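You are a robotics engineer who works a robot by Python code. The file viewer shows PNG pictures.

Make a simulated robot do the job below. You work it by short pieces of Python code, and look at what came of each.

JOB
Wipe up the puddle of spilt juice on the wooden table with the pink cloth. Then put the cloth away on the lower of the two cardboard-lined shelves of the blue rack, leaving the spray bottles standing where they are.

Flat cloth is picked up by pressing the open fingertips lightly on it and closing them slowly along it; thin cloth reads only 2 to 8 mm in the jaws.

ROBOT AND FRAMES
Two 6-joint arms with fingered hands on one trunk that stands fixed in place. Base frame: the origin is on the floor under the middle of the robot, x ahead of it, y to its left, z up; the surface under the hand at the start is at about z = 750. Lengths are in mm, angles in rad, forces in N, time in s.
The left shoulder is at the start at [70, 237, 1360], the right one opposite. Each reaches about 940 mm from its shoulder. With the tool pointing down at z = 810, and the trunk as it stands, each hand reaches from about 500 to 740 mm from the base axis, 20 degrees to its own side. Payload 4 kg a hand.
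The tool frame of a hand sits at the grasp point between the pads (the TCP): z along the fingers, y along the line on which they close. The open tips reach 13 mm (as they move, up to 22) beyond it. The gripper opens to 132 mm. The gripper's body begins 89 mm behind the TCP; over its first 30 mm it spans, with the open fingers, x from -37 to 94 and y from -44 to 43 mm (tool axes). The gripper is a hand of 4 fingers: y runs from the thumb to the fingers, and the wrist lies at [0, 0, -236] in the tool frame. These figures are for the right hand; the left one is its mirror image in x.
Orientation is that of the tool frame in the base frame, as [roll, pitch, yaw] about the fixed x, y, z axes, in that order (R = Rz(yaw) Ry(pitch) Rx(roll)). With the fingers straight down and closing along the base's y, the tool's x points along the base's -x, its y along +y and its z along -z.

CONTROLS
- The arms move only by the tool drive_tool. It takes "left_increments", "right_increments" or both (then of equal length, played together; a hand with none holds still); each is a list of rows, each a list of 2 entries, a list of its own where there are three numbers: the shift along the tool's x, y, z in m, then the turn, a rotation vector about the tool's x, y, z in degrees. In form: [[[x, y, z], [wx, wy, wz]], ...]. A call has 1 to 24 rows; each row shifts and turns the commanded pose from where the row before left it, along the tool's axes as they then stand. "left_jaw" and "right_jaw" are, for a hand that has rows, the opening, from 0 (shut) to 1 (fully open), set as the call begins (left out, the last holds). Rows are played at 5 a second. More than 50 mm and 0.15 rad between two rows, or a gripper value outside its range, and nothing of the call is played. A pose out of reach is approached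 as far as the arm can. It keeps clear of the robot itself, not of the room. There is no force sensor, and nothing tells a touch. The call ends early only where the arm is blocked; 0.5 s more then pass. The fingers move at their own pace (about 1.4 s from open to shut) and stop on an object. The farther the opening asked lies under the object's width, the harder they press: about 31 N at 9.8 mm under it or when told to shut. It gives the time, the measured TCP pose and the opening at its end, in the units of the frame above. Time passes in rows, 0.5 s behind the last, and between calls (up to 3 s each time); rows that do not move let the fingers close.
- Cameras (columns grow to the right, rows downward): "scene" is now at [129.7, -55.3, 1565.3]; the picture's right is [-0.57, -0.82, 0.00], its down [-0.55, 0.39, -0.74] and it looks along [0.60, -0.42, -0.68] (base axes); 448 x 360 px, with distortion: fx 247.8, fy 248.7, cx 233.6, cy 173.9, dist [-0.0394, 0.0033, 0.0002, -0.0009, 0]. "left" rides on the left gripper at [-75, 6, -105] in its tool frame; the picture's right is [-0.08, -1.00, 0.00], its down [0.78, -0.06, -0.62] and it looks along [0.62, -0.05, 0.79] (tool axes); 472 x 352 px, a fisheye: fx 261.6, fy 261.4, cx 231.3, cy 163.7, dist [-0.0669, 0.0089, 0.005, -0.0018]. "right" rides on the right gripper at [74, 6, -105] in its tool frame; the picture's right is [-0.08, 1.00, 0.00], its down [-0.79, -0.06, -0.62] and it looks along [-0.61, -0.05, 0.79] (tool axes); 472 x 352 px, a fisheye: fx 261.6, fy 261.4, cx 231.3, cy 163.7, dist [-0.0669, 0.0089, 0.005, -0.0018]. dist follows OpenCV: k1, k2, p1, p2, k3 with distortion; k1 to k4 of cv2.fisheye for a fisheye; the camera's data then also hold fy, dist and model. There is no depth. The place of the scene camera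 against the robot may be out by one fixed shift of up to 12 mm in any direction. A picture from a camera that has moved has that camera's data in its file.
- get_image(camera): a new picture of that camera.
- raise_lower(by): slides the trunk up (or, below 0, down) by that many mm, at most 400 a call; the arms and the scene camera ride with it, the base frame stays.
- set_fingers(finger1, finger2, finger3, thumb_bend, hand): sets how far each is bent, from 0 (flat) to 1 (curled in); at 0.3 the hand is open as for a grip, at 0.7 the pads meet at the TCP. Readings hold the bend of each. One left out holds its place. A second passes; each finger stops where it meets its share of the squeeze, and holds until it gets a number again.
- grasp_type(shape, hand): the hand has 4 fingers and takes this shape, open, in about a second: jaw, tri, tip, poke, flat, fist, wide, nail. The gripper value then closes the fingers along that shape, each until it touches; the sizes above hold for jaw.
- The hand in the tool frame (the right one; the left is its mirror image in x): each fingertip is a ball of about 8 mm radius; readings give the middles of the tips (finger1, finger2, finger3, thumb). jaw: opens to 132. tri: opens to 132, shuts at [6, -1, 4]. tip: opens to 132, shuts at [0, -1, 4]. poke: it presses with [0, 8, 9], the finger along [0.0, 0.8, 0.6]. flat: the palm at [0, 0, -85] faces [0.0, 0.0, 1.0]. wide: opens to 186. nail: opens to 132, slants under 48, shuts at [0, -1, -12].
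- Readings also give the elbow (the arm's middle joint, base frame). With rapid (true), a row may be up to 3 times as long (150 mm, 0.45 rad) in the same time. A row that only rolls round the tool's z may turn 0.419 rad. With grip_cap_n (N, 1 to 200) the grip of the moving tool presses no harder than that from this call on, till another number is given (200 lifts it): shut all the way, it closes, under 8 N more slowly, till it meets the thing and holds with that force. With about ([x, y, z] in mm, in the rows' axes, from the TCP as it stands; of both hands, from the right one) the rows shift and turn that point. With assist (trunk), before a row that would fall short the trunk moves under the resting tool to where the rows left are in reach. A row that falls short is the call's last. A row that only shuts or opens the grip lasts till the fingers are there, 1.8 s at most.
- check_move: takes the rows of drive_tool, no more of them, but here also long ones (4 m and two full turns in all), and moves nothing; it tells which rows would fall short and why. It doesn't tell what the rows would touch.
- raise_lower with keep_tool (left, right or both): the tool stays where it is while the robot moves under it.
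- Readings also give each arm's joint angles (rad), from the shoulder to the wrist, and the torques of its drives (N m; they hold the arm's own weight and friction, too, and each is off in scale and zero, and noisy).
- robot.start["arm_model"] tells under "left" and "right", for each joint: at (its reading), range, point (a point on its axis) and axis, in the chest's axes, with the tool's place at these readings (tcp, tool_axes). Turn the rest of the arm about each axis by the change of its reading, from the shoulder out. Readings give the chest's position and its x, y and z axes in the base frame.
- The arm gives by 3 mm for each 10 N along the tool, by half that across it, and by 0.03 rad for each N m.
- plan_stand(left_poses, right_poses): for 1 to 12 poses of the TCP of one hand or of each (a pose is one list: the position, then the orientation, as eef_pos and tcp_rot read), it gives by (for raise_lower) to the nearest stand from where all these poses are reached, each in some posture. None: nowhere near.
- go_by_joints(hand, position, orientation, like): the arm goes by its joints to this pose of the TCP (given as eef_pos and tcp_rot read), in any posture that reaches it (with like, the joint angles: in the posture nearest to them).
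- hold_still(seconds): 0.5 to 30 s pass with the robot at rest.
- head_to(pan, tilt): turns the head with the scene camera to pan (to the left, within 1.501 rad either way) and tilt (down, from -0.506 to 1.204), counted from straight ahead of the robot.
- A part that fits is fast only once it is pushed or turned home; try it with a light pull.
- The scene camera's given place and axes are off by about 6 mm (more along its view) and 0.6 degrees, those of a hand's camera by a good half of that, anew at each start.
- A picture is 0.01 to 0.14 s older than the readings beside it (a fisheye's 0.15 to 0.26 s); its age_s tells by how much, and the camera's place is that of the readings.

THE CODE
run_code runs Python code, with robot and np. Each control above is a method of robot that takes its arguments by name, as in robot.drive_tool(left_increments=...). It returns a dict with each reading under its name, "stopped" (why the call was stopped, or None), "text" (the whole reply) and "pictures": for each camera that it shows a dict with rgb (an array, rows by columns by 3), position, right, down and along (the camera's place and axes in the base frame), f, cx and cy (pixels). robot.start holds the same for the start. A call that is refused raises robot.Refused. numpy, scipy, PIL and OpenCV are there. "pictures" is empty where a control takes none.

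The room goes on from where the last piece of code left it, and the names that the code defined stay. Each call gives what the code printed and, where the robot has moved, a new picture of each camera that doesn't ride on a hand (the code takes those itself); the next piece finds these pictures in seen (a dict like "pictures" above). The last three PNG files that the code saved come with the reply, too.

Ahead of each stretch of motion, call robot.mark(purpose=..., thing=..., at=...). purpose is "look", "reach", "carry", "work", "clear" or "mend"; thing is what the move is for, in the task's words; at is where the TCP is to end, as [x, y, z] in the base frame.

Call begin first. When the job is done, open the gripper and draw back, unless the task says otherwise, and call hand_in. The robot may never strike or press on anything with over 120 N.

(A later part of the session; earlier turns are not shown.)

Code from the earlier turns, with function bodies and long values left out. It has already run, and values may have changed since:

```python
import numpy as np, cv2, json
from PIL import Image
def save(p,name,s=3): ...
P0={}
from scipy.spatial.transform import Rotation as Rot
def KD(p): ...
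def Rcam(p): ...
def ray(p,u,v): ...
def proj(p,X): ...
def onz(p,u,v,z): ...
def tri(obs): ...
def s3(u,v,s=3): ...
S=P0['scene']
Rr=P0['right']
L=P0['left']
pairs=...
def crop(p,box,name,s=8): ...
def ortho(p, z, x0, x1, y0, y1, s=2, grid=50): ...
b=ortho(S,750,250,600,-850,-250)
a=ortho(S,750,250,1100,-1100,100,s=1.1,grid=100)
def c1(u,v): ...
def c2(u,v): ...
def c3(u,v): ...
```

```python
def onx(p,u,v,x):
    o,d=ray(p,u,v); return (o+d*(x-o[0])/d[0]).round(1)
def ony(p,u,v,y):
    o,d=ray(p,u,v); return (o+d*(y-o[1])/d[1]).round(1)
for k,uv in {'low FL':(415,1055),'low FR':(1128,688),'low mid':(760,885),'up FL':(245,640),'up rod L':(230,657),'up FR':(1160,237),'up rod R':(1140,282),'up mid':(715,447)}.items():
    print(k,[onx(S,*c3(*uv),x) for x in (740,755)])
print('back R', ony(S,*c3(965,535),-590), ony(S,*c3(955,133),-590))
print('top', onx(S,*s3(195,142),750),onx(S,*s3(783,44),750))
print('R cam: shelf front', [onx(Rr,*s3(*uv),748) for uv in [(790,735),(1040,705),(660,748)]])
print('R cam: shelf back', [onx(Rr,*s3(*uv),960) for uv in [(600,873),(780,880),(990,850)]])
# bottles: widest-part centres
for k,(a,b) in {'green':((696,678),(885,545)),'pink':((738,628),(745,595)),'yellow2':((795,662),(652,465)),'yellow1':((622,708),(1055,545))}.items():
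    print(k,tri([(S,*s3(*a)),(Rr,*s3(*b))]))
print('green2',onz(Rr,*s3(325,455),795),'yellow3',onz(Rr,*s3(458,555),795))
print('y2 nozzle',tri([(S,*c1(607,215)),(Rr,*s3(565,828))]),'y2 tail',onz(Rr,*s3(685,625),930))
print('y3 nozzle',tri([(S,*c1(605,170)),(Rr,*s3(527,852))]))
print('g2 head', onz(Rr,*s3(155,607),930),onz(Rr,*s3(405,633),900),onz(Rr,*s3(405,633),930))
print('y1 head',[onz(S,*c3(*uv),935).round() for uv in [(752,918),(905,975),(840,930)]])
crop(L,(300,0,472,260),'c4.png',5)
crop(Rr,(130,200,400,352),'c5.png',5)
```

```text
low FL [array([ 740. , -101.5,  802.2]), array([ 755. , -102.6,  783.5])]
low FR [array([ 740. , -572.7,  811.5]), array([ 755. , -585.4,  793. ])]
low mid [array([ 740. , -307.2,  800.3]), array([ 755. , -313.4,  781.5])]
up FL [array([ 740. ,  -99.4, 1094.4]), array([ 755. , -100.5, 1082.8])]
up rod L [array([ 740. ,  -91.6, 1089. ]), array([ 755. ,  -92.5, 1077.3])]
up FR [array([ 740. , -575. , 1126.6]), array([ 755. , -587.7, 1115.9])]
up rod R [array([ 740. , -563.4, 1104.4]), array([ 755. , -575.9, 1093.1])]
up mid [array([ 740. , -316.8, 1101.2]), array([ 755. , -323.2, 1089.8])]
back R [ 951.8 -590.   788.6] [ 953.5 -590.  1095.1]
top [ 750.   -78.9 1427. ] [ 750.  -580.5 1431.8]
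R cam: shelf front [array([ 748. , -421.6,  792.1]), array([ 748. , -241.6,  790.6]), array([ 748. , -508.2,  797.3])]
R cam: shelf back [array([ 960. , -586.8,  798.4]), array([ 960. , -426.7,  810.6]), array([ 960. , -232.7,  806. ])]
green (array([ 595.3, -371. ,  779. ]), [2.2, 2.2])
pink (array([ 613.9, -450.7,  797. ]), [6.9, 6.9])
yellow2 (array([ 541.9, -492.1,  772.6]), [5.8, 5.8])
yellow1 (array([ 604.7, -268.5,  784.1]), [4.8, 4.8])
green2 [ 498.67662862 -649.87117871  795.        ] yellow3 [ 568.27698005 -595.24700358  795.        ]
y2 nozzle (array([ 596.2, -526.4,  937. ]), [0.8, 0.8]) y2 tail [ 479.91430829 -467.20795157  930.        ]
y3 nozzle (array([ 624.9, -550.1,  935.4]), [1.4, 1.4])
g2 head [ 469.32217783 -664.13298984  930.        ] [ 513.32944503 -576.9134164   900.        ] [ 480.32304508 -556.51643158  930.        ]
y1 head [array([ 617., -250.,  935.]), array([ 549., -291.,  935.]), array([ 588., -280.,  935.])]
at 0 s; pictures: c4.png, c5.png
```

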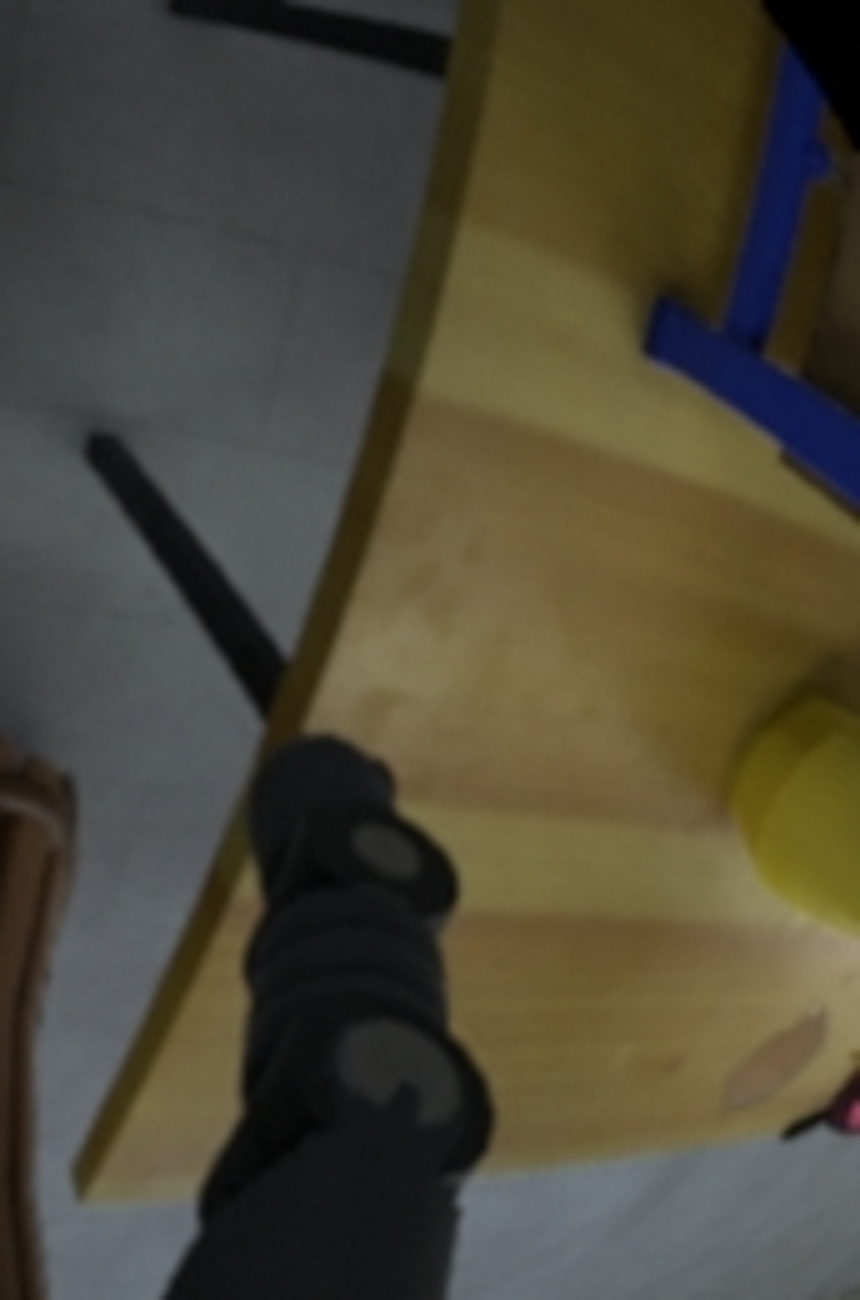

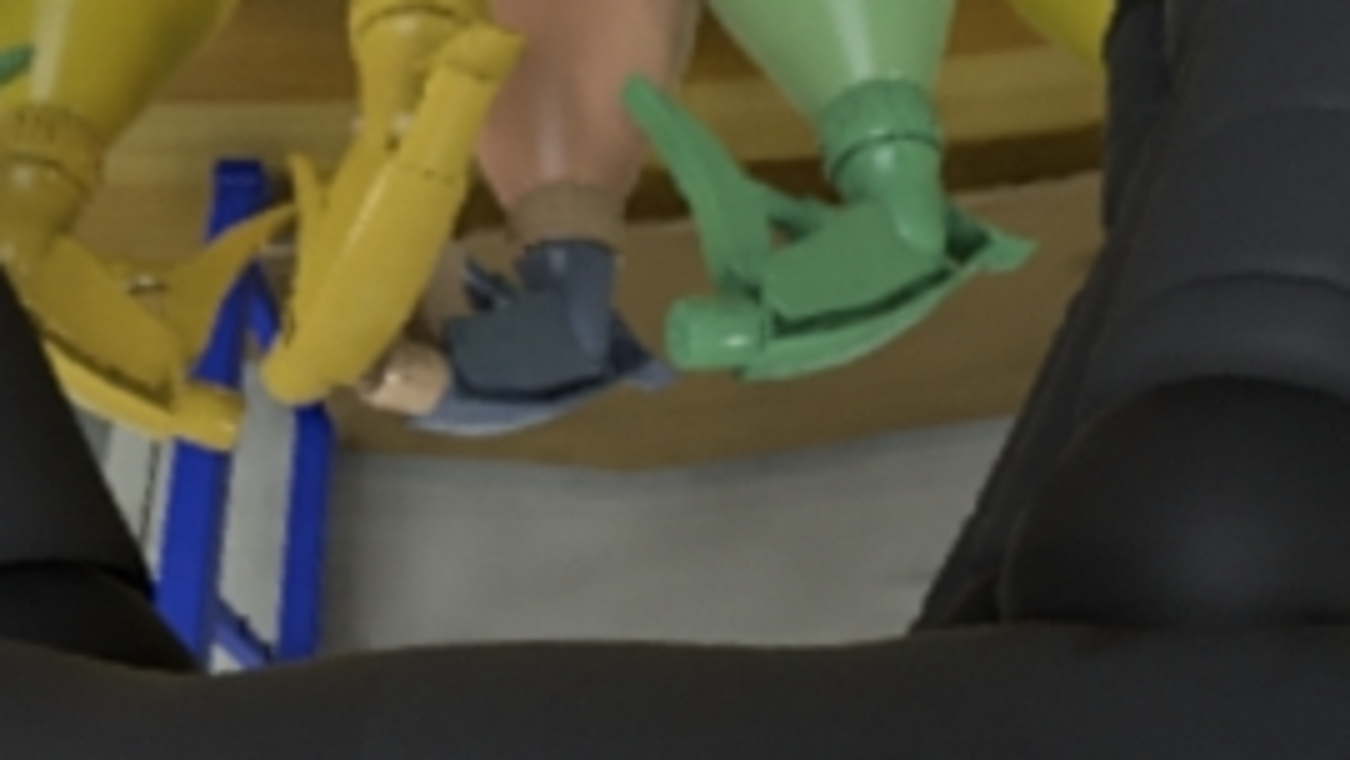

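```python
from scipy.spatial.transform import Slerp
from scipy.optimize import least_squares
R0=np.diag([-1.,1,-1])
def ori(tilt=0,yaw=0,roll=0):
    # tilt: fingers swing toward +x ; yaw about base z
    return Rot.from_euler('z',yaw,degrees=True).as_matrix()@Rot.from_euler('y',-tilt,degrees=True).as_matrix()@R0@Rot.from_euler('z',roll,degrees=True).as_matrix()
def rpy(R): return Rot.from_matrix(R).as_euler('xyz').tolist()
st=robot.start
cmd={'p':np.array(st['right_eef_pos'],float),'R':Rot.from_euler('xyz',st['right_tcp_rot']).as_matrix()}
def rows_from(poses,p=None,R=None):
    p=cmd['p'] if p is None else p; R=cmd['R'] if R is None else R
    rows=[]
    for q,Q in poses:
        q=np.array(q,float)
        rows.append([(R.T@(q-p)/1000).tolist(),Rot.from_matrix(R.T@Q).as_rotvec(degrees=True).tolist()])
        p,R=q,Q
    return rows
def line(q,Q,n,ease=True,p=None,R=None):
    p=cmd['p'] if p is None else np.array(p,float); R=cmd['R'] if R is None else R
    sl=Slerp([0,1],Rot.from_matrix([R,Q])); out=[]
    for i in range(1,n+1):
        t=i/n
        if ease: t=0.5*t+0.5*(3*t*t-2*t**3)
        out.append((p+(np.array(q,float)-p)*t,sl(min(t,1)).as_matrix()))
    return out
last={}
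def show(r):
    for k in ['stopped','time_s','right_eef_pos','right_tcp_rot','right_finger_gap','right_bend','right_fingertips','right_joint angles','right_joint torques','right_elbow','chest position']:
        print(k,r.get(k))
def go(poses,jaw=None,quiet=False,**kw):
    global last
    rows=rows_from(poses)
    a=dict(right_increments=rows,**kw)
    if jaw is not None: a['right_jaw']=jaw
    r=robot.drive_tool(**a); last=r
    cmd['p']=np.array(poses[-1][0],float); cmd['R']=poses[-1][1]
    if not quiet: show(r); print('cmd',cmd['p'].round(1),'err',(np.array(r['right_eef_pos'])-cmd['p']).round(1))
    return r
def pic(c):
    return robot.get_image(camera=c)['pictures'][c]
AM=st['arm_model']['right']
def fk(q,chest):
    T=np.eye(4); pts=[]
    for i in range(7):
        a=np.array(AM['axis'][i]); pt=np.array(AM['point'][i])
        pts.append((T@np.r_[pt,1])[:3]+chest)
        if np.linalg.norm(a)<.5: continue
        Rm=Rot.from_rotvec(a/np.linalg.norm(a)*(q[i]-AM['at'][i])).as_matrix()
        M=np.eye(4);M[:3,:3]=Rm;M[:3,3]=pt-Rm@pt; T=T@M
    return (T@np.r_[AM['tcp'],1])[:3]+chest, T[:3,:3]@np.array(AM['tool_axes']).T, np.array(pts)
def ik(p,R,q0,cz=1360):
    idx=[0,1,3,4,5,6]; chest=np.array([-0.7,0.7,cz])
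    def f(x):
        q=np.zeros(7);q[idx]=x; a,B,_=fk(q,chest)
        return np.r_[a-p,200*Rot.from_matrix(B.T@R).as_rotvec()]
    rg=np.array(AM['range'])[idx]
    s=least_squares(f,np.clip(np.array(q0)[idx],rg[:,0]+1e-3,rg[:,1]-1e-3),bounds=(rg[:,0],rg[:,1]))
    q=np.zeros(7);q[idx]=s.x
    return q,np.linalg.norm(s.fun),fk(q,chest)[2]
seq=[([365,-700,860],ori()),([365,-700,765],ori()),([385,-600,790],ori()),([385,-476,770],ori()),([385,-370,770],ori()),([420,-250,880],ori(10)),([520,-150,900],ori(30)),([700,-160,900],ori(50)),([850,-200,880],ori(50)),([850,-200,820],ori(50))]
for cz in (1360,1260,1180):
    q=st['right_joint angles']; print('cz',cz)
    for p,R in seq:
        q,e,pts=ik(np.array(p,float),R,q,cz); print(p,q.round(2),round(e,1),'elbow',pts[3].round(),'wrist',pts[5].round())
print(robot.plan_stand(right_poses=[list(p)+rpy(R) for p,R in seq])['text'])
print(robot.check_move(right_increments=rows_from(seq))['text'])
```

```text
cz 1360
[365, -700, 860] [-0.19  1.16  0.    1.22 -1.9   1.25  1.23] 0.0 elbow [  72. -564. 1213.] wrist [ 365. -700. 1096.]
[365, -700, 765] [ 0.04  0.9   0.    0.9  -2.16  1.21  1.03] 0.0 elbow [ 110. -516. 1138.] wrist [ 365. -700. 1001.]
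[385, -600, 790] [-0.13  0.9   0.    1.35 -2.21  1.3   1.39] 0.0 elbow [  71. -516. 1135.] wrist [ 385. -600. 1026.]
[385, -476, 770] [-0.18  0.69  0.    1.6  -2.46  1.42  1.59] 0.0 elbow [  51. -463. 1082.] wrist [ 385. -476. 1006.]
[385, -370, 770] [-0.17  0.43  0.    1.76 -2.72  1.57  1.65] 0.0 elbow [  43. -385. 1034.] wrist [ 385. -370. 1006.]
[420, -250, 880] [-0.13  0.2   0.    2.12 -2.86  1.79  1.7 ] 18.2 elbow [  53. -307. 1008.] wrist [ 378. -277. 1113.]
[520, -150, 900] [-0.07 -0.    0.    2.01 -2.86  1.41  1.53] 59.2 elbow [  75. -236. 1001.] wrist [ 405. -236. 1095.]
[700, -160, 900] [ 0.21 -0.03  0.    1.5  -2.86  0.82  1.37] 47.5 elbow [ 176. -226. 1017.] wrist [ 518. -224. 1036.]
[850, -200, 880] [ 0.8  -0.    0.    0.53 -2.86  0.45  1.32] 26.6 elbow [ 349. -235. 1134.] wrist [ 673. -234. 1022.]
[850, -200, 820] [ 0.96 -0.03  0.    0.06 -2.86  0.12  1.3 ] 18.8 elbow [ 380. -226. 1180.] wrist [ 654. -217.  974.]
cz 1260
[365, -700, 860] [-0.49  1.57  0.    1.33 -1.44  1.14  1.29] 12.4 elbow [  96. -594. 1246.] wrist [ 382. -707. 1092.]
[365, -700, 765] [-0.2   1.18  0.    1.23 -1.88  1.25  1.24] 0.0 elbow [  72. -567. 1119.] wrist [ 365. -700. 1001.]
[385, -600, 790] [-0.32  1.24  0.    1.59 -1.9   1.26  1.59] 0.0 elbow [  63. -575. 1141.] wrist [ 385. -600. 1026.]
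[385, -476, 770] [-0.24  0.96  0.    1.85 -2.22  1.49  1.8 ] 0.0 elbow [  49. -528. 1052.] wrist [ 385. -476. 1006.]
[385, -370, 770] [-0.16  0.59  0.    2.01 -2.54  1.78  1.82] 0.0 elbow [  51. -436.  962.] wrist [ 385. -370. 1006.]
[420, -250, 880] [-0.05  0.21  0.    2.33 -2.86  2.01  1.76] 19.3 elbow [  82. -312.  909.] wrist [ 362. -267. 1102.]
[520, -150, 900] [ 0.07  0.01  0.    2.2  -2.86  1.74  1.62] 59.0 elbow [ 125. -239.  905.] wrist [ 407. -237. 1099.]
[700, -160, 900] [ 0.28 -0.    0.    1.72 -2.86  1.12  1.45] 53.3 elbow [ 199. -235.  925.] wrist [ 522. -235. 1040.]
[850, -200, 880] [ 0.72  0.03  0.    0.98 -2.86  0.82  1.38] 37.1 elbow [ 328. -245. 1010.] wrist [ 670. -250. 1022.]
[850, -200, 820] [ 0.73  0.01  0.    0.78 -2.86  0.63  1.35] 31.9 elbow [ 332. -240. 1014.] wrist [ 671. -243.  962.]
cz 1180
[365, -700, 860] [-0.26  1.57  0.    1.3  -1.49  1.44  1.28] 30.7 elbow [  99. -594. 1172.] wrist [ 409. -717. 1090.]
[365, -700, 765] [-0.54  1.57  0.    1.34 -1.43  1.08  1.3 ] 7.6 elbow [  96. -594. 1164.] wrist [ 375. -704.  999.]
[385, -600, 790] [-0.44  1.57  0.    1.64 -1.6   1.19  1.65] 15.4 elbow [  97. -594. 1167.] wrist [ 408. -600. 1022.]
[385, -476, 770] [-0.34  1.33  0.    1.99 -1.93  1.36  1.99] 0.0 elbow [  70. -584. 1088.] wrist [ 385. -476. 1006.]
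[385, -370, 770] [-0.1   0.76  0.    2.16 -2.33  1.89  1.99] 0.0 elbow [  73. -483.  919.] wrist [ 385. -370. 1006.]
[420, -250, 880] [ 0.06  0.59  0.    2.44 -2.34  2.01  2.14] 39.7 elbow [ 119. -434.  884.] wrist [ 350. -301. 1100.]
[520, -150, 900] [ 0.24 -0.    0.    2.28 -2.86  2.    1.69] 57.3 elbow [ 186. -235.  840.] wrist [ 408. -236. 1101.]
[700, -160, 900] [ 0.39  0.01  0.    1.84 -2.86  1.35  1.52] 55.5 elbow [ 234. -240.  861.] wrist [ 524. -240. 1044.]
[850, -200, 880] [ 0.76  0.04  0.    1.15 -2.86  1.03  1.43] 41.3 elbow [ 338. -250.  942.] wrist [ 671. -257. 1024.]
[850, -200, 820] [ 0.72  0.03  0.    1.03 -2.86  0.87  1.4 ] 38.3 elbow [ 329. -246.  932.] wrist [ 670. -252.  963.]
by: None
right hand would fall short: row 1, 6, 7, 8, 9, 10 (row 1: the arm can't take that pose from this posture; short by 265.0 mm and 0.0 rad; the last pose is in reach with the trunk moved by -150.0 mm; with assist the robot looks for a place from which the rows are in reach)
right fingertips at the last pose, as now bent (base frame): [[840.0, -127.0, 800.0], [855.0, -127.0, 818.0], [870.0, -127.0, 835.0], [854.0, -276.0, 818.0]]
at 0 s; pictures: scene
```

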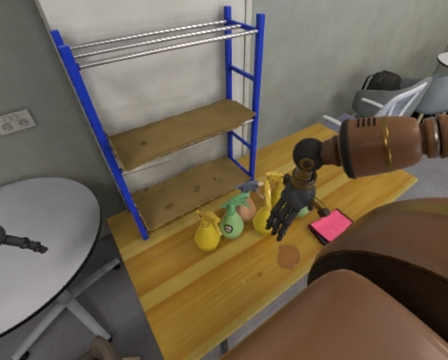

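```python
def flip(q):
    q=np.array(q,float); q[4]+=np.pi; q[5]*=-1; q[6]-=np.pi; return q
seq=[([365,-700,900],ori()),([365,-700,860],ori()),([365,-700,765],ori()),([385,-600,790],ori()),([385,-476,770],ori()),([385,-370,770],ori()),([420,-250,880],ori(10)),([520,-150,900],ori(30)),([700,-160,900],ori(50,-10)),([850,-220,880],ori(50,-20)),([850,-220,820],ori(50,-20))]
for cz in (1360,1280,1220):
    q=flip([-0.19,1.16,0,1.22,-1.9,1.25,1.23]); print('cz',cz)
    for p,R in seq:
        q,e,pts=ik(np.array(p,float),R,q,cz); print(p,q.round(2),round(e,1),'elbow',pts[3].round(),'wrist',pts[5].round())
q0=np.array(st['right_joint angles']); chest=np.array(st['chest position'])
for tgt in ([365,-700,880],[365,-640,920]):
    q1,e,_=ik(np.array(tgt,float),ori(),flip([-0.19,1.16,0,1.22,-1.9,1.25,1.23]))
    print(tgt,q1.round(2),e)
    a=fk(q0,chest)[0]; b=np.array(tgt,float)
    for t in np.linspace(0,1,11):
        p,R,pts=fk(q0+(q1-q0)*t,chest)
        s=np.clip((p-a)@(b-a)/((b-a)@(b-a)),0,1)
        print(round(t,1),p.round(),'dev',np.linalg.norm(p-a-s*(b-a)).round(),'fing',(p+R@[0,82,5]).round(),'thumb',(p+R@[0,-85,5]).round(),'cam',(p+R@[94,0,-105]).round())
```

```text
cz 1360
[365, -700, 900] [-0.33  1.33  0.    1.3   1.42 -1.19 -1.85] 0.0 elbow [  70. -584. 1268.] wrist [ 365. -700. 1136.]
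[365, -700, 860] [-0.19  1.16  0.    1.22  1.25 -1.25 -1.91] 0.0 elbow [  72. -564. 1213.] wrist [ 365. -700. 1096.]
[365, -700, 765] [ 0.04  0.9   0.    0.9   0.99 -1.21 -2.11] 0.0 elbow [ 110. -516. 1138.] wrist [ 365. -700. 1001.]
[385, -600, 790] [-0.13  0.9   0.    1.35  0.94 -1.3  -1.75] 0.0 elbow [  71. -517. 1135.] wrist [ 385. -600. 1026.]
[385, -476, 770] [-0.18  0.69  0.    1.6   0.68 -1.42 -1.55] 0.0 elbow [  51. -463. 1082.] wrist [ 385. -476. 1006.]
[385, -370, 770] [-0.17  0.43  0.    1.77  0.42 -1.57 -1.49] 0.0 elbow [  43. -385. 1034.] wrist [ 385. -370. 1006.]
[420, -250, 880] [-0.13  0.07  0.    2.12  0.07 -1.82 -1.53] 0.0 elbow [  55. -260. 1002.] wrist [ 379. -250. 1113.]
[520, -150, 900] [-0.09 -0.36  0.    2.01 -0.3  -1.38 -1.73] 0.0 elbow [  71. -108. 1024.] wrist [ 402. -150. 1105.]
[700, -160, 900] [ 0.23 -0.26  0.    1.49 -0.45 -0.87 -1.31] 0.0 elbow [ 180. -144. 1031.] wrist [ 522. -129. 1052.]
[850, -220, 880] [ 0.87 -0.11  0.    0.42 -0.74 -0.58 -0.68] 0.0 elbow [ 362. -195. 1156.] wrist [ 680. -158. 1032.]
[850, -220, 820] [ 0.91 -0.1   0.    0.18 -0.97 -0.39 -0.41] 23.1 elbow [ 370. -202. 1167.] wrist [ 657. -169.  982.]
cz 1280
[365, -700, 900] [-0.44  1.57  0.    1.32  1.69 -1.22 -1.85] 18.1 elbow [  97. -594. 1267.] wrist [ 390. -710. 1131.]
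[365, -700, 860] [-0.55  1.57  0.    1.34  1.71 -1.06 -1.84] 6.0 elbow [  96. -594. 1264.] wrist [ 373. -703. 1094.]
[365, -700, 765] [-0.15  1.11  0.    1.18  1.19 -1.26 -1.94] 0.0 elbow [  76. -557. 1118.] wrist [ 365. -700. 1001.]
[385, -600, 790] [-0.27  1.15  0.    1.55  1.16 -1.29 -1.59] 0.0 elbow [  61. -564. 1132.] wrist [ 385. -600. 1026.]
[385, -476, 770] [-0.23  0.89  0.    1.81  0.86 -1.49 -1.39] 0.0 elbow [  47. -515. 1054.] wrist [ 385. -476. 1006.]
[385, -370, 770] [-0.17  0.56  0.    1.97  0.56 -1.74 -1.36] 0.0 elbow [  48. -425.  975.] wrist [ 385. -370. 1006.]
[420, -250, 880] [-0.06  0.12  0.    2.29  0.14 -2.01 -1.48] 10.1 elbow [  80. -277.  923.] wrist [ 369. -254. 1106.]
[520, -150, 900] [ 0.01 -0.4   0.    2.16 -0.33 -1.62 -1.79] 6.4 elbow [104. -96. 951.] wrist [ 404. -159. 1105.]
[700, -160, 900] [ 0.27 -0.3   0.    1.66 -0.44 -1.07 -1.42] 0.0 elbow [ 191. -129.  959.] wrist [ 522. -129. 1052.]
[850, -220, 880] [ 0.77 -0.13  0.    0.85 -0.54 -0.85 -0.98] 0.0 elbow [ 339. -190. 1047.] wrist [ 680. -158. 1032.]
[850, -220, 820] [ 0.82 -0.12  0.    0.58 -0.65 -0.66 -0.8 ] 0.0 elbow [ 350. -194. 1060.] wrist [ 680. -158.  972.]
cz 1220
[365, -700, 900] [-0.26  1.57  0.    1.3   1.65 -1.44 -1.86] 30.7 elbow [  99. -594. 1212.] wrist [ 409. -717. 1130.]
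[365, -700, 860] [-0.38  1.57  0.    1.31  1.68 -1.29 -1.85] 23.0 elbow [  98. -594. 1209.] wrist [ 397. -713. 1090.]
[365, -700, 765] [-0.36  1.35  0.    1.31  1.45 -1.17 -1.84] 0.0 elbow [  71. -586. 1137.] wrist [ 365. -700. 1001.]
[385, -600, 790] [-0.55  1.57  0.    1.65  1.53 -1.03 -1.48] 2.4 elbow [  96. -594. 1204.] wrist [ 388. -600. 1026.]
[385, -476, 770] [-0.28  1.11  0.    1.93  1.05 -1.47 -1.25] 0.0 elbow [  55. -556. 1058.] wrist [ 385. -476. 1006.]
[385, -370, 770] [-0.14  0.67  0.    2.09  0.7  -1.84 -1.24] 0.0 elbow [  61. -460.  939.] wrist [ 385. -370. 1006.]
[420, -250, 880] [-0.01  0.41  0.    2.39  0.56 -2.01 -1.18] 32.4 elbow [  96. -380.  892.] wrist [ 354. -288. 1099.]
[520, -150, 900] [ 0.13 -0.4   0.    2.23 -0.34 -1.82 -1.81] 12.4 elbow [144. -96. 897.] wrist [ 407. -168. 1105.]
[700, -160, 900] [ 0.33 -0.34  0.    1.76 -0.45 -1.21 -1.47] 0.0 elbow [ 209. -118.  911.] wrist [ 522. -129. 1052.]
[850, -220, 880] [ 0.78 -0.14  0.    1.   -0.49 -0.99 -1.07] 0.0 elbow [ 341. -187.  990.] wrist [ 680. -158. 1032.]
[850, -220, 820] [ 0.77 -0.13  0.    0.85 -0.54 -0.85 -0.98] 0.0 elbow [ 339. -190.  987.] wrist [ 680. -158.  972.]
[365, -700, 880] [-0.25  1.23  0.    1.26  1.32 -1.23 -1.88] 8.313637244362963e-13
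0.0 [ 384. -457.  980.] dev 0.0 fing [ 384. -375.  975.] thumb [ 384. -542.  975.] cam [ 290. -457. 1085.]
0.1 [ 426. -408.  990.] dev 65.0 fing [ 413. -329. 1010.] thumb [ 441. -486.  961.] cam [ 319. -452. 1071.]
0.2 [ 488. -390. 1023.] dev 131.0 fing [ 464. -317. 1053.] thumb [ 516. -461.  985.] cam [ 366. -451. 1060.]
0.3 [ 554. -417. 1064.] dev 193.0 fing [ 527. -344. 1090.] thumb [ 588. -488. 1031.] cam [ 423. -469. 1055.]
0.4 [ 604. -486. 1095.] dev 250.0 fing [ 587. -407. 1111.] thumb [ 631. -564. 1075.] cam [ 472. -513. 1056.]
0.5 [ 624. -581. 1103.] dev 293.0 fing [ 627. -499. 1106.] thumb [ 631. -666. 1097.] cam [ 493. -581. 1051.]
0.6 [ 607. -677. 1081.] dev 294.0 fing [ 631. -600. 1070.] thumb [ 591. -761. 1088.] cam [ 476. -649. 1037.]
0.7 [ 557. -749. 1033.] dev 249.0 fing [ 592. -679. 1008.] thumb [ 528. -826. 1052.] cam [ 427. -697. 1015.]
0.8 [ 489. -777.  971.] dev 172.0 fing [ 521. -709.  938.] thumb [ 461. -853.  997.] cam [ 365. -715.  998.]
0.9 [ 420. -758.  914.] dev 86.0 fing [ 438. -682.  886.] thumb [ 404. -839.  933.] cam [ 310. -711.  989.]
1.0 [ 365. -700.  880.] dev 0.0 fing [ 365. -618.  875.] thumb [ 365. -785.  875.] cam [ 271. -700.  985.]
[365, -640, 920] [-0.59  1.57  0.    1.52  1.61 -1.01 -1.63] 8.231676560865484
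0.0 [ 384. -457.  980.] dev 0.0 fing [ 384. -375.  975.] thumb [ 384. -542.  975.] cam [ 290. -457. 1085.]
0.1 [ 404. -399.  986.] dev 62.0 fing [ 392. -320. 1006.] thumb [ 417. -477.  955.] cam [ 304. -444. 1074.]
0.2 [ 447. -366. 1010.] dev 115.0 fing [ 426. -294. 1045.] thumb [ 471. -434.  966.] cam [ 335. -432. 1063.]
0.3 [ 503. -370. 1039.] dev 159.0 fing [ 477. -301. 1076.] thumb [ 534. -436.  995.] cam [ 377. -432. 1054.]
0.4 [ 555. -412. 1060.] dev 194.0 fing [ 533. -339. 1090.] thumb [ 585. -483. 1023.] cam [ 421. -455. 1047.]
0.5 [ 588. -483. 1062.] dev 221.0 fing [ 579. -403. 1081.] thumb [ 605. -562. 1037.] cam [ 450. -499. 1038.]
0.6 [ 589. -563. 1044.] dev 232.0 fing [ 597. -481. 1048.] thumb [ 590. -647. 1033.] cam [ 450. -555. 1024.]
0.7 [ 558. -631. 1009.] dev 205.0 fing [ 577. -552.  999.] thumb [ 545. -715. 1011.] cam [ 420. -603. 1011.]
0.8 [ 501. -671.  967.] dev 147.0 fing [ 521. -594.  947.] thumb [ 484. -754.  980.] cam [ 371. -633. 1005.]
0.9 [ 432. -673.  933.] dev 76.0 fing [ 445. -594.  913.] thumb [ 422. -757.  944.] cam [ 319. -642. 1011.]
1.0 [ 370. -641.  917.] dev 6.0 fing [ 370. -559.  912.] thumb [ 370. -726.  911.] cam [ 279. -641. 1025.]
at 0 s; pictures: none, as the robot has not moved
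```

```python
from scipy.optimize import minimize
def hand_spheres(open_=1.0):
    w=8+66*open_
    s=[(x,w,5,10) for x in (-23,23)]+[(x,0.5*w+28,-40,15) for x in (-23,23)]+[(x,35,-85,16) for x in (-23,23)]
    s+=[(0,-w-2,4,10),(0,-0.5*w-28,-40,16),(0,-35,-85,16),(0,0,-115,48),(80,6,-105,22),(0,0,-180,45),(0,0,-236,50)]
    return np.array(s,float)
BOT={'y1':(602,-268),'g1':(595,-370),'pk':(622,-452),'y2':(535,-487),'y3':(570,-595),'g2':(500,-650)}
def cyl(P,c,r,z0,z1):
    dr=np.hypot(P[:,0]-c[0],P[:,1]-c[1])-r; dz=np.maximum(z0-P[:,2],P[:,2]-z1)
    return np.hypot(np.maximum(dr,0),np.maximum(dz,0))+np.minimum(np.maximum(dr,dz),0)
def box(P,lo,hi):
    d=np.maximum(np.array(lo)-P,P-np.array(hi)); return np.linalg.norm(np.maximum(d,0),axis=1)+np.minimum(d.max(1),0)
def clear_bottles(P,r,rh=68):
    return min(min((cyl(P,c,43,750,870)-r).min(),(cyl(P,c,rh,870,950)-r).min()) for c in BOT.values())
def clear_rack(P,r):
    return min((box(P,lo,hi)-r).min() for lo,hi in [((745,-93,750),(960,-66,1430)),((745,-610,750),(960,-575,1430)),((745,-590,1072),(960,-90,1120))])
def hclear(p,R,o=1.0):
    s=hand_spheres(o); P=p+s[:,:3]@R.T
    return clear_bottles(P,s[:,3]),clear_rack(P,s[:,3])
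idx=[0,1,3,4,5,6]
G=np.array([362,-700,880.]); qG,_,_=ik(G,ori(),flip([-0.19,1.16,0,1.22,-1.9,1.25,1.23]))
def evalmid(x,verbose=False):
    qm=np.zeros(7);qm[idx]=x
    a=fk(q0,chest)[0]; b,Rb,_=fk(qm,chest); Ln=0;dev=0;cl=1e9;pp=a;zmin=1e9
    for t in np.linspace(0,1,11):
        p,R,_=fk(q0+(qm-q0)*t,chest); Ln+=np.linalg.norm(p-pp);pp=p
        s=np.clip((p-a)@(b-a)/((b-a)@(b-a)),0,1); dev=max(dev,np.linalg.norm(p-a-s*(b-a))); c=hclear(p,R); cl=min(cl,*c)
        if verbose: print('A',p.round(),np.round(c))
    cl2=1e9
    for t in np.linspace(0.1,1,10):
        p,R,_=fk(qm+(qG-qm)*t,chest); Ln+=np.linalg.norm(p-pp);pp=p; c=hclear(p,R); cl2=min(cl2,*c)
        if verbose: print('B',p.round(),np.round(c))
    return Ln,dev,cl,cl2
def cost(x):
    Ln,dev,cl,cl2=evalmid(x)
    return Ln+10*max(0,dev-170)+10*max(0,70-cl)+10*max(0,40-cl2)+2000*max(0,x[1]-1.3)+2000*max(0,x[4]+0.4)+20*abs(x[5]+1.5)
best=None
for x0 in ([-0.2,1.25,1.7,0.6,-0.45,-1.2],[-0.2,1.25,2.0,0.2,-0.5,-0.8],[-0.2,1.25,1.4,1.2,-0.45,-1.7]):
    s=minimize(cost,x0,method='Nelder-Mead',options=dict(maxfev=500))
    print(s.x.round(2),round(s.fun),np.round(evalmid(s.x)))
    if best is None or s.fun<best.fun: best=s
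evalmid(best.x,True)
```

```text
[-0.21  1.2   2.02  0.6  -0.41 -1.18] 1764 [974. 148.  46. -15.]
[-0.37  1.3   2.39 -0.08 -0.69 -0.47] 1758 [1001.  124.   49.  -12.]
[-0.21  1.33  2.09  1.04 -0.4  -0.95] 1761 [1016.  127.   55.  -12.]
A [ 384. -457.  980.] [ 84. 313.]
A [ 399. -387.  987.] [ 49. 309.]
A [ 418. -326. 1010.] [ 59. 299.]
A [ 442. -280. 1044.] [ 68. 260.]
A [ 467. -252. 1084.] [ 96. 220.]
A [ 493. -241. 1123.] [139. 190.]
A [ 517. -245. 1155.] [177. 169.]
A [ 537. -262. 1175.] [173. 161.]
A [ 550. -287. 1182.] [170. 162.]
A [ 555. -313. 1175.] [166. 167.]
A [ 549. -336. 1155.] [157. 176.]
B [ 561. -396. 1113.] [111. 164.]
B [ 561. -455. 1073.] [ 68. 160.]
B [ 552. -510. 1035.] [ 29. 172.]
B [ 533. -559. 1000.] [ -5. 200.]
B [ 509. -601.  969.] [-12. 208.]
B [ 480. -636.  942.] [ -4. 233.]
B [ 448. -662.  920.] [-12. 264.]
B [ 417. -681.  902.] [ -5. 296.]
B [ 388. -693.  889.] [ 13. 322.]
B [ 362. -700.  880.] [ 33. 343.]
at 0 s; pictures: none, as the robot has not moved
```

```python
def bez(ctrl,t):
    c=[np.array(x,float) for x in ctrl]
    while len(c)>1: c=[a+(b-a)*t for a,b in zip(c[:-1],c[1:])]
    return c[0]
G=np.array([362,-700,860.])
def evalmid(x,verbose=False):
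    qm=np.zeros(7);qm[idx]=x
    a=fk(q0,chest)[0]; b,Rb,_=fk(qm,chest); Ln=0;dev=0;cl=1e9;pp=a
    for t in np.linspace(0,1,11):
        p,R,_=fk(q0+(qm-q0)*t,chest); Ln+=np.linalg.norm(p-pp);pp=p
        s=np.clip((p-a)@(b-a)/((b-a)@(b-a)),0,1); dev=max(dev,np.linalg.norm(p-a-s*(b-a))); c=hclear(p,R); cl=min(cl,*c)
        if verbose: print('A',p.round(),np.round(c))
    c=hclear(b,Rb)[0]
    return Ln+np.linalg.norm(b-G)+100*Rot.from_matrix(Rb.T@R0).magnitude(),dev,cl,c
def cost(x):
    Ln,dev,cl,c=evalmid(x)
    return Ln+10*max(0,dev-180)+10*max(0,50-cl)+10*max(0,60-c)+2000*max(0,x[1]-1.35)+2000*max(0,x[4]+0.4)
res=[]
for x0 in ([-0.2,1.25,1.7,0.6,-0.45,-1.2],[-0.2,1.3,2.0,1.2,-0.9,-1.2],[-0.2,1.25,1.4,1.2,-0.45,-1.7],[-0.3,1.3,1.8,0.3,-0.7,-0.8]):
    s=minimize(cost,x0,method='Nelder-Mead',options=dict(maxfev=900))
    qm=np.zeros(7);qm[idx]=s.x;b,Rb,pts=fk(qm,chest)
    print(s.x.round(2),round(s.fun),np.round(evalmid(s.x)),b.round(),Rb[:,2].round(2),Rb[:,1].round(2),'wrist',pts[5].round()); res.append(s)
best=min(res,key=lambda s:s.fun); evalmid(best.x,True)
```

```text
[-0.27  1.14  1.93  0.79 -0.4  -0.91] 1011 [1011.  160.   50.   60.] [ 592. -439. 1043.] [ 0.86  0.17 -0.48] [-0.04  0.96  0.28] wrist [ 388. -480. 1156.]
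[-0.36  1.35  1.93  1.04 -0.41 -1.17] 971 [971. 166.  54.  60.] [ 566. -446. 1032.] [ 0.76  0.21 -0.61] [-0.17  0.98  0.12] wrist [ 386. -496. 1177.]
[-0.28  1.35  1.99  0.78 -0.67 -0.35] 1010 [1010.  176.   50.   60.] [ 572. -473. 1053.] [ 0.74  0.02 -0.67] [0.34 0.85 0.4 ] wrist [ 396. -477. 1211.]
[-0.41  1.35  2.13  0.4  -0.73 -0.33] 948 [948. 172.  51.  60.] [ 541. -452. 1032.] [ 0.76 -0.07 -0.64] [0.19 0.97 0.12] wrist [ 360. -436. 1183.]
A [ 384. -457.  980.] [ 84. 313.]
A [ 400. -391.  986.] [ 51. 306.]
A [ 425. -338. 1009.] [ 51. 295.]
A [ 457. -303. 1041.] [ 54. 260.]
A [ 493. -291. 1075.] [ 72. 213.]
A [ 527. -299. 1104.] [103. 174.]
A [ 556. -325. 1119.] [123. 150.]
A [ 575. -361. 1119.] [127. 141.]
A [ 580. -399. 1102.] [115. 147.]
A [ 568. -431. 1071.] [ 91. 144.]
A [ 541. -452. 1032.] [ 60. 163.]
at 0 s; pictures: none, as the robot has not moved
```

```python
def Bpath(b,Rb,G,n=14,k=1.5):
    w0=b-Rb[:,2]*236; w1=G+np.array([0,0,236.]); sl=Slerp([0,1],Rot.from_matrix([Rb,R0])); out=[]
    for i in range(1,n+1):
        t=i/n; te=0.5*t+0.5*(3*t*t-2*t**3); u=1-(1-te)**k
        R=sl(min(u,1)).as_matrix(); w=w0+(w1-w0)*te
        out.append((w+R[:,2]*236,R))
    return out
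for x in ([-0.36,1.28,2.02,0.62,-0.58,-0.7],[-0.39,1.3,2.05,0.55,-0.62,-0.6]):
    qm=np.zeros(7);qm[idx]=x;b,Rb,pts=fk(qm,chest)
    print(np.round(evalmid(x)),b.round(),Rb[:,2].round(2),Rb[:,1].round(2),pts[5].round())
    q=qm; B=Bpath(b,Rb,G,14,2.0); rows=rows_from(B,b,Rb)
    for (p,R),rw in zip(B,rows):
        q,e,pts=ik(p,R,q); print(p.round(),np.round(hclear(p,R,0.85)),q.round(2),round(e,1),round(np.linalg.norm(rw[0])*1000),round(np.radians(np.linalg.norm(rw[1])),3))
```

```text
[956. 169.  49.  51.] [ 558. -451. 1024.] [ 0.78  0.05 -0.63] [0.04 0.99 0.13] [ 375. -464. 1172.]
[ 546. -461. 1007.] [ 35. 173.] [-0.39  1.32  0.    2.    0.71 -0.58 -0.75] 0.0 23 0.075
[ 529. -475.  987.] [ 17. 194.] [-0.44  1.38  0.    1.96  0.83 -0.58 -0.82] 0.0 29 0.093
[ 509. -491.  967.] [ -3. 220.] [-0.49  1.45  0.    1.92  0.96 -0.58 -0.9 ] 0.0 33 0.104
[ 487. -510.  948.] [ -3. 248.] [-0.58  1.55  0.    1.88  1.1  -0.54 -0.97] 0.0 35 0.108
[ 464. -531.  931.] [-21. 267.] [-0.61  1.57  0.    1.82  1.26 -0.59 -1.12] 0.7 36 0.106
[ 441. -554.  916.] [-11. 281.] [-0.63  1.57  0.    1.76  1.37 -0.65 -1.26] 0.5 35 0.098
[ 420. -576.  904.] [  2. 296.] [-0.57  1.49  0.    1.69  1.4  -0.79 -1.4 ] 0.0 33 0.087
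[ 403. -599.  894.] [ 21. 310.] [-0.51  1.42  0.    1.62  1.4  -0.92 -1.5 ] 0.0 30 0.073
[ 388. -621.  886.] [ 28. 320.] [-0.45  1.36  0.    1.55  1.38 -1.02 -1.59] 0.0 27 0.057
[ 377. -641.  879.] [ 27. 327.] [-0.4   1.3   0.    1.48  1.36 -1.1  -1.67] 0.0 24 0.042
[ 370. -660.  873.] [ 27. 333.] [-0.35  1.26  0.    1.4   1.33 -1.16 -1.74] 0.0 21 0.028
[ 365. -676.  868.] [ 29. 337.] [-0.29  1.22  0.    1.33  1.3  -1.2  -1.81] 0.0 18 0.016
[ 363. -690.  863.] [ 30. 341.] [-0.25  1.19  0.    1.27  1.28 -1.22 -1.86] 0.0 14 0.007
[ 362. -700.  860.] [ 32. 343.] [-0.21  1.17  0.    1.22  1.26 -1.24 -1.91] 0.0 11 0.002
[943. 170.  46.  46.] [ 548. -452. 1018.] [ 0.76  0.02 -0.65] [0.08 0.99 0.12] [ 368. -456. 1171.]
[ 536. -461. 1002.] [ 29. 181.] [-0.43  1.35  0.    2.03  0.64 -0.61 -0.64] 0.0 22 0.074
[ 520. -474.  984.] [ 14. 202.] [-0.48  1.42  0.    1.99  0.75 -0.59 -0.69] 0.0 28 0.091
[ 501. -490.  964.] [ -0. 228.] [-0.59  1.57  0.    1.95  0.85 -0.51 -0.68] 0.1 32 0.102
[ 480. -509.  945.] [ -4. 256.] [-0.61  1.57  0.    1.9   1.05 -0.55 -0.88] 1.9 34 0.106
[ 457. -530.  929.] [-23. 273.] [-0.62  1.57  0.    1.84  1.21 -0.61 -1.06] 2.6 35 0.103
[ 436. -552.  915.] [ -5. 286.] [-0.63  1.57  0.    1.77  1.34 -0.66 -1.22] 2.3 34 0.096
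[ 416. -574.  903.] [  8. 300.] [-0.65  1.57  0.    1.71  1.43 -0.71 -1.34] 0.8 32 0.085
[ 399. -597.  893.] [ 24. 314.] [-0.56  1.46  0.    1.64  1.41 -0.88 -1.47] 0.0 30 0.071
[ 386. -619.  885.] [ 30. 322.] [-0.48  1.38  0.    1.56  1.39 -1.   -1.57] 0.0 27 0.056
[ 376. -640.  878.] [ 28. 329.] [-0.42  1.32  0.    1.49  1.36 -1.08 -1.66] 0.0 24 0.041
[ 369. -659.  873.] [ 28. 334.] [-0.36  1.27  0.    1.41  1.34 -1.15 -1.74] 0.0 21 0.027
[ 365. -676.  867.] [ 29. 338.] [-0.3   1.23  0.    1.34  1.31 -1.19 -1.81] 0.0 18 0.016
[ 363. -689.  863.] [ 31. 341.] [-0.25  1.19  0.    1.28  1.28 -1.22 -1.86] 0.0 15 0.007
[ 362. -700.  860.] [ 32. 343.] [-0.21  1.17  0.    1.22  1.26 -1.24 -1.91] 0.0 11 0.002
at 0 s; pictures: none, as the robot has not moved
```

```python
# fast FK
AX=[np.array(a)/max(np.linalg.norm(a),1e-9) for a in AM['axis']]; PT=[np.array(p) for p in AM['point']]; TA=np.array(AM['tool_axes']).T; TC=np.array(AM['tcp'])
KX=[np.array([[0,-a[2],a[1]],[a[2],0,-a[0]],[-a[1],a[0],0]]) for a in AX]
def fk2(q,chest):
    R=np.eye(3);t=np.zeros(3)
    for i in idx:
        th=q[i]-AM['at'][i]; Rm=np.eye(3)+np.sin(th)*KX[i]+(1-np.cos(th))*KX[i]@KX[i]
        t=t+R@(PT[i]-Rm@PT[i]); R=R@Rm
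    return R@TC+t+chest,R@TA
HS=hand_spheres(1.0); BC=np.array(list(BOT.values()),float)
def cb(p,R):
    P=p+HS[:,:3]@R.T; d=np.linalg.norm(P[:,None,:2]-BC[None],axis=2).min(1); out=1e9
    for r,z0,z1 in ((43,750,870),(68,870,950)):
        dr=d-r; dz=np.maximum(z0-P[:,2],P[:,2]-z1)
        out=min(out,(np.hypot(np.maximum(dr,0),np.maximum(dz,0))+np.minimum(np.maximum(dr,dz),0)-HS[:,3]).min())
    return out
G=np.array([355,-700,860.]); qG,_,_=ik(G,ori(),flip([-0.19,1.16,0,1.22,-1.9,1.25,1.23]))
def ex(x):
    q=np.zeros(7);q[idx]=x;return q
def ev(x,verbose=False):
    qm=ex(x[:6]);qc=ex(x[6:]); a=fk2(q0,chest)[0]; b,_=fk2(qm,chest); Ln=0;dev=0;cl=1e9;pp=a;cl2=1e9;q1m=0;q5m=-9
    for t in np.linspace(0.1,1,10):
        p,R=fk2(q0+(qm-q0)*t,chest); Ln+=np.linalg.norm(p-pp);pp=p
        s=np.clip((p-a)@(b-a)/((b-a)@(b-a)),0,1); dev=max(dev,np.linalg.norm(p-a-s*(b-a))); c=cb(p,R); cl=min(cl,c)
        if verbose: print('A',p.round(),round(c))
    for t in np.linspace(0,1,15):
        q=bez([qm,qc,qG],t); p,R=fk2(q,chest); Ln+=np.linalg.norm(p-pp);pp=p; c=cb(p,R); cl2=min(cl2,c); q1m=max(q1m,q[1]); q5m=max(q5m,q[5])
        if verbose: print('B',p.round(),round(c),R[:,2].round(2),R[:,1].round(2),q.round(2))
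    return Ln,dev,cl,cl2,q1m,q5m
def cost(x):
    Ln,dev,cl,cl2,q1m,q5m=ev(x)
    qm=ex(x[:6]);qc=ex(x[6:])
    return Ln+10*max(0,dev-180)+10*max(0,48-cl)+10*max(0,38-cl2)+2000*max(0,q1m-1.33)+2000*max(0,q5m+0.45)+40*(np.linalg.norm(qm-q0)+np.linalg.norm(qc-qm)+np.linalg.norm(qG-qc))
s=minimize(cost,[-0.36,1.3,2.02,0.62,-0.58,-0.7,-0.4,1.3,1.7,1.2,-1.3,-1.5],method='Nelder-Mead',options=dict(maxfev=4000,adaptive=True))
print(s.x.round(2),s.fun,ev(s.x,True))
```

```text
A [ 397. -396.  986.] 52
A [ 419. -345. 1006.] 49
A [ 447. -309. 1036.] 57
A [ 479. -290. 1070.] 70
A [ 512. -289. 1101.] 103
A [ 543. -304. 1125.] 131
A [ 567. -330. 1136.] 144
A [ 583. -361. 1132.] 132
A [ 588. -391. 1115.] 116
A [ 581. -415. 1087.] 100
B [ 581. -415. 1087.] 100 [ 0.89  0.12 -0.44] [-0.05  0.98  0.17] [-0.36  1.32  0.    2.1   0.3  -0.45 -0.38]
B [ 577. -482. 1059.] 73 [ 0.82 -0.08 -0.57] [ 0.05  1.   -0.06] [-0.33  1.33  0.    2.03  0.41 -0.65 -0.63]
B [ 558. -537. 1035.] 37 [ 0.7  -0.23 -0.68] [ 0.08  0.97 -0.25] [-0.31  1.33  0.    1.97  0.52 -0.83 -0.86]
B [ 531. -581. 1014.] 11 [ 0.55 -0.33 -0.77] [ 0.04  0.93 -0.37] [-0.28  1.33  0.    1.91  0.62 -0.98 -1.07]
B [ 501. -612.  997.] 8 [ 0.4  -0.37 -0.84] [-0.04  0.9  -0.42] [-0.27  1.33  0.    1.84  0.72 -1.11 -1.26]
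B [ 470. -635.  983.] 8 [ 0.26 -0.38 -0.89] [-0.13  0.9  -0.42] [-0.25  1.32  0.    1.78  0.81 -1.22 -1.42]
B [ 442. -649.  971.] 9 [ 0.13 -0.36 -0.92] [-0.2   0.9  -0.38] [-0.24  1.32  0.    1.72  0.89 -1.31 -1.56]
B [ 418. -659.  960.] 23 [ 0.03 -0.32 -0.95] [-0.26  0.92 -0.31] [-0.23  1.31  0.    1.66  0.96 -1.37 -1.68]
B [ 398. -664.  950.] 36 [-0.05 -0.26 -0.96] [-0.28  0.93 -0.23] [-0.23  1.3   0.    1.6   1.03 -1.42 -1.78]
B [ 382. -668.  939.] 43 [-0.1  -0.2  -0.98] [-0.29  0.94 -0.16] [-0.22  1.29  0.    1.54  1.09 -1.44 -1.85]
B [ 371. -671.  926.] 48 [-0.13 -0.14 -0.98] [-0.27  0.96 -0.1 ] [-0.23  1.28  0.    1.48  1.15 -1.44 -1.91]
B [ 363. -675.  912.] 46 [-0.13 -0.08 -0.99] [-0.24  0.97 -0.05] [-0.23  1.26  0.    1.42  1.2  -1.41 -1.94]
B [ 358. -681.  896.] 41 [-0.1  -0.04 -0.99] [-0.18  0.98 -0.02] [-0.24  1.24  0.    1.36  1.24 -1.37 -1.95]
B [ 356. -689.  879.] 37 [-0.06 -0.01 -1.  ] [-0.1   0.99 -0.  ] [-0.25  1.22  0.    1.3   1.27 -1.3  -1.93]
B [ 355. -700.  860.] 39 [ 0. -0. -1.] [0. 1. 0.] [-0.26  1.2   0.    1.24  1.3  -1.21 -1.9 ]
[-0.36  1.32  2.1   0.3  -0.45 -0.38 -0.15  1.36  1.65  1.13 -1.92 -2.22] 1513.6341420495041 (np.float64(934.1696048697229), np.float64(144.63266714762577), np.float64(49.04876889992289), np.float64(8.406914050571817), np.float64(1.329991801619918), np.float64(-0.4501445350540003))
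at 0 s; pictures: none, as the robot has not moved
```

```python
def parts(x):
    qm=ex(x[:6]);qc=ex(x[6:12]);qd=ex(x[12:]); a=fk2(q0,chest)[0]; b,_=fk2(qm,chest); Ln=0;pp=a;con=[];A=[];B=[];Rp=R0;Lr=0
    for t in np.linspace(0.1,1,10):
        p,R=fk2(q0+(qm-q0)*t,chest); Ln+=np.linalg.norm(p-pp);pp=p
        s=np.clip((p-a)@(b-a)/((b-a)@(b-a)),0,1); dv=np.linalg.norm(p-a-s*(b-a)); c=cb(p,R)
        con+=[178-dv,c-52,640-p[0]]; A.append((p,R,c,dv)); Lr+=np.linalg.norm(R-Rp);Rp=R
    for t in np.linspace(0,1,15):
        q=bez([qm,qc,qd,qG],t); p,R=fk2(q,chest); Ln+=np.linalg.norm(p-pp);pp=p; c=cb(p,R); Lr+=np.linalg.norm(R-Rp);Rp=R
        con+=[c-(48 if t<0.7 else 36),200*(1.34-q[1]),200*(-0.45-q[5]),640-p[0]]; B.append((p,R,c,q))
    J=Ln+50*Lr+30*(np.linalg.norm(qm-q0)+2*(np.sum((qc-qm)**2)+np.sum((qd-qc)**2)+np.sum((qG-qd)**2)))
    return J,np.array(con),A,B,Ln
cache={}
def pc(x):
    k=x.tobytes()
    if k not in cache: cache[k]=parts(x)[:2]
    return cache[k]
x0=np.array([-0.15,1.3,1.95,0.6,-0.6,-0.7, -0.1,1.3,1.8,1.0,-1.2,-1.3, -0.1,1.3,1.5,1.3,-1.5,-1.8])
s=minimize(lambda x:pc(x)[0]/100,x0,method='SLSQP',constraints={'type':'ineq','fun':lambda x:pc(x)[1]/100},options=dict(maxiter=60,eps=1e-4))
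J,con,A,B,Ln=parts(s.x); print(s.x.round(2),J,con.min(),Ln)
for p,R,c,dv in A: print('A',p.round(),round(c),round(dv))
for p,R,c,q in B: print('B',p.round(),round(c),R[:,2].round(2),R[:,1].round(2),q.round(2))
xs=s.x
```

```text
[-0.35  1.34  1.96  0.92 -0.52 -1.01  0.08  1.3   1.92  1.32 -1.52 -1.32
 -0.09  1.42  1.54  1.32 -1.96 -1.67] 1475.3211618100872 -0.0018259450707915903 927.3124324871404
A [ 396. -391.  988.] 52 66
A [ 422. -339. 1014.] 52 119
A [ 458. -308. 1050.] 57 155
A [ 499. -302. 1087.] 85 169
A [ 539. -318. 1114.] 118 163
A [ 571. -350. 1127.] 132 146
A [ 590. -389. 1121.] 116 120
A [ 595. -425. 1098.] 98 87
A [ 584. -448. 1062.] 81 46
A [ 558. -452. 1024.] 52 0
B [ 558. -452. 1024.] 52 [ 0.73  0.14 -0.67] [-0.09  0.99  0.12] [-0.35  1.34  0.    1.96  0.92 -0.52 -1.01]
B [ 554. -473. 1027.] 53 [ 0.65  0.07 -0.76] [-0.04  1.    0.07] [-0.27  1.33  0.    1.95  1.   -0.72 -1.08]
B [ 542. -493. 1028.] 53 [ 0.55  0.02 -0.83] [-0.01  1.    0.02] [-0.2   1.33  0.    1.92  1.07 -0.91 -1.15]
B [ 524. -514. 1028.] 52 [ 0.44 -0.02 -0.9 ] [ 0.    1.   -0.02] [-0.15  1.33  0.    1.89  1.12 -1.08 -1.21]
B [ 503. -533. 1027.] 51 [ 0.32 -0.05 -0.95] [-0.    1.   -0.05] [-0.11  1.34  0.    1.85  1.17 -1.23 -1.28]
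B [ 480. -553. 1025.] 51 [ 0.21 -0.07 -0.98] [-0.01  1.   -0.07] [-0.09  1.34  0.    1.8   1.21 -1.35 -1.35]
B [ 458. -572. 1022.] 53 [ 0.1  -0.07 -0.99] [-0.03  1.   -0.07] [-0.08  1.34  0.    1.75  1.24 -1.45 -1.42]
B [ 437. -589. 1016.] 48 [ 0.01 -0.07 -1.  ] [-0.04  1.   -0.07] [-0.08  1.34  0.    1.7   1.27 -1.52 -1.49]
B [ 418. -606. 1007.] 50 [-0.07 -0.05 -1.  ] [-0.05  1.   -0.05] [-0.09  1.34  0.    1.63  1.28 -1.57 -1.55]
B [ 402. -622.  995.] 48 [-0.12 -0.04 -0.99] [-0.05  1.   -0.03] [-0.1   1.33  0.    1.57  1.3  -1.59 -1.61]
B [ 388. -638.  978.] 52 [-0.15 -0.01 -0.99] [-0.04  1.   -0.01] [-0.13  1.32  0.    1.51  1.3  -1.58 -1.68]
B [ 376. -654.  955.] 48 [-0.15  0.   -0.99] [-0.04  1.    0.01] [-0.16  1.3   0.    1.44  1.31 -1.53 -1.74]
B [ 367. -669.  928.] 36 [-0.13  0.01 -0.99] [-0.03  1.    0.02] [-0.19  1.28  0.    1.37  1.31 -1.46 -1.79]
B [ 360. -684.  896.] 36 [-0.08  0.02 -1.  ] [-0.02  1.    0.02] [-0.22  1.24  0.    1.31  1.3  -1.35 -1.85]
B [ 355. -700.  860.] 39 [ 0. -0. -1.] [0. 1. 0.] [-0.26  1.2   0.    1.24  1.3  -1.21 -1.9 ]
at 0 s; pictures: none, as the robot has not moved
```

```python
qm=ex(xs[:6]); b,Rb=fk2(qm,chest)
robot.mark(purpose="reach",thing="pink cloth",at=[360,-700,770])
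try:
    r=robot.go_by_joints(hand='right',position=b.tolist(),orientation=rpy(Rb),like=qm.tolist())
    show(r); print(r['text'][:300]); last=r
    cmd['p']=b.copy(); cmd['R']=Rb.copy()
    P1=pic('right'); save(P1,'r1.png')
    S1=pic('scene'); save(S1,'s1.png')
except robot.Refused as e: print('refused',e)
```

```text
stopped None
time_s 6.0
right_eef_pos [558.5, -452.4, 1023.0]
right_tcp_rot [2.965, 0.827, 3.097]
right_finger_gap 131.8
right_bend [0.3, 0.3, 0.3, 0.3]
right_fingertips [[22.3, 73.3, 5.4], [-0.3, 73.6, 4.3], [-22.7, 73.7, 4.7], [-0.5, -74.7, 4.1]]
right_joint angles [-0.377, 1.374, 0.0, 1.969, 0.901, -0.492, -0.963]
right_joint torques [8.08, 16.39, -0.44, 2.89, -0.04, 0.63, 0.1]
right_elbow [71.9, -588.0, 1280.8]
chest position [0.3, 0.6, 1359.5]
time_s: 6.0
left_eef_pos: [698.8, 236.7, 976.9]
left_tcp_rot: [-3.14, 0.0, 3.138]
left_finger_gap: 131.9
left_shape: jaw
left_bend: [0.3, 0.3, 0.3, 0.3]
left_fingertips: [[-22.6, 73.9, 5.2], [0.5, 73.4, 4.7], [22.2, 74.1, 5.2], [0.4, -76.3, 4.4]]
left_joint angles: [0.86, 0.0, 0.0, 0.991, 0.0, -1.85
at 6 s; pictures: scene, r1.png, s1.png
```

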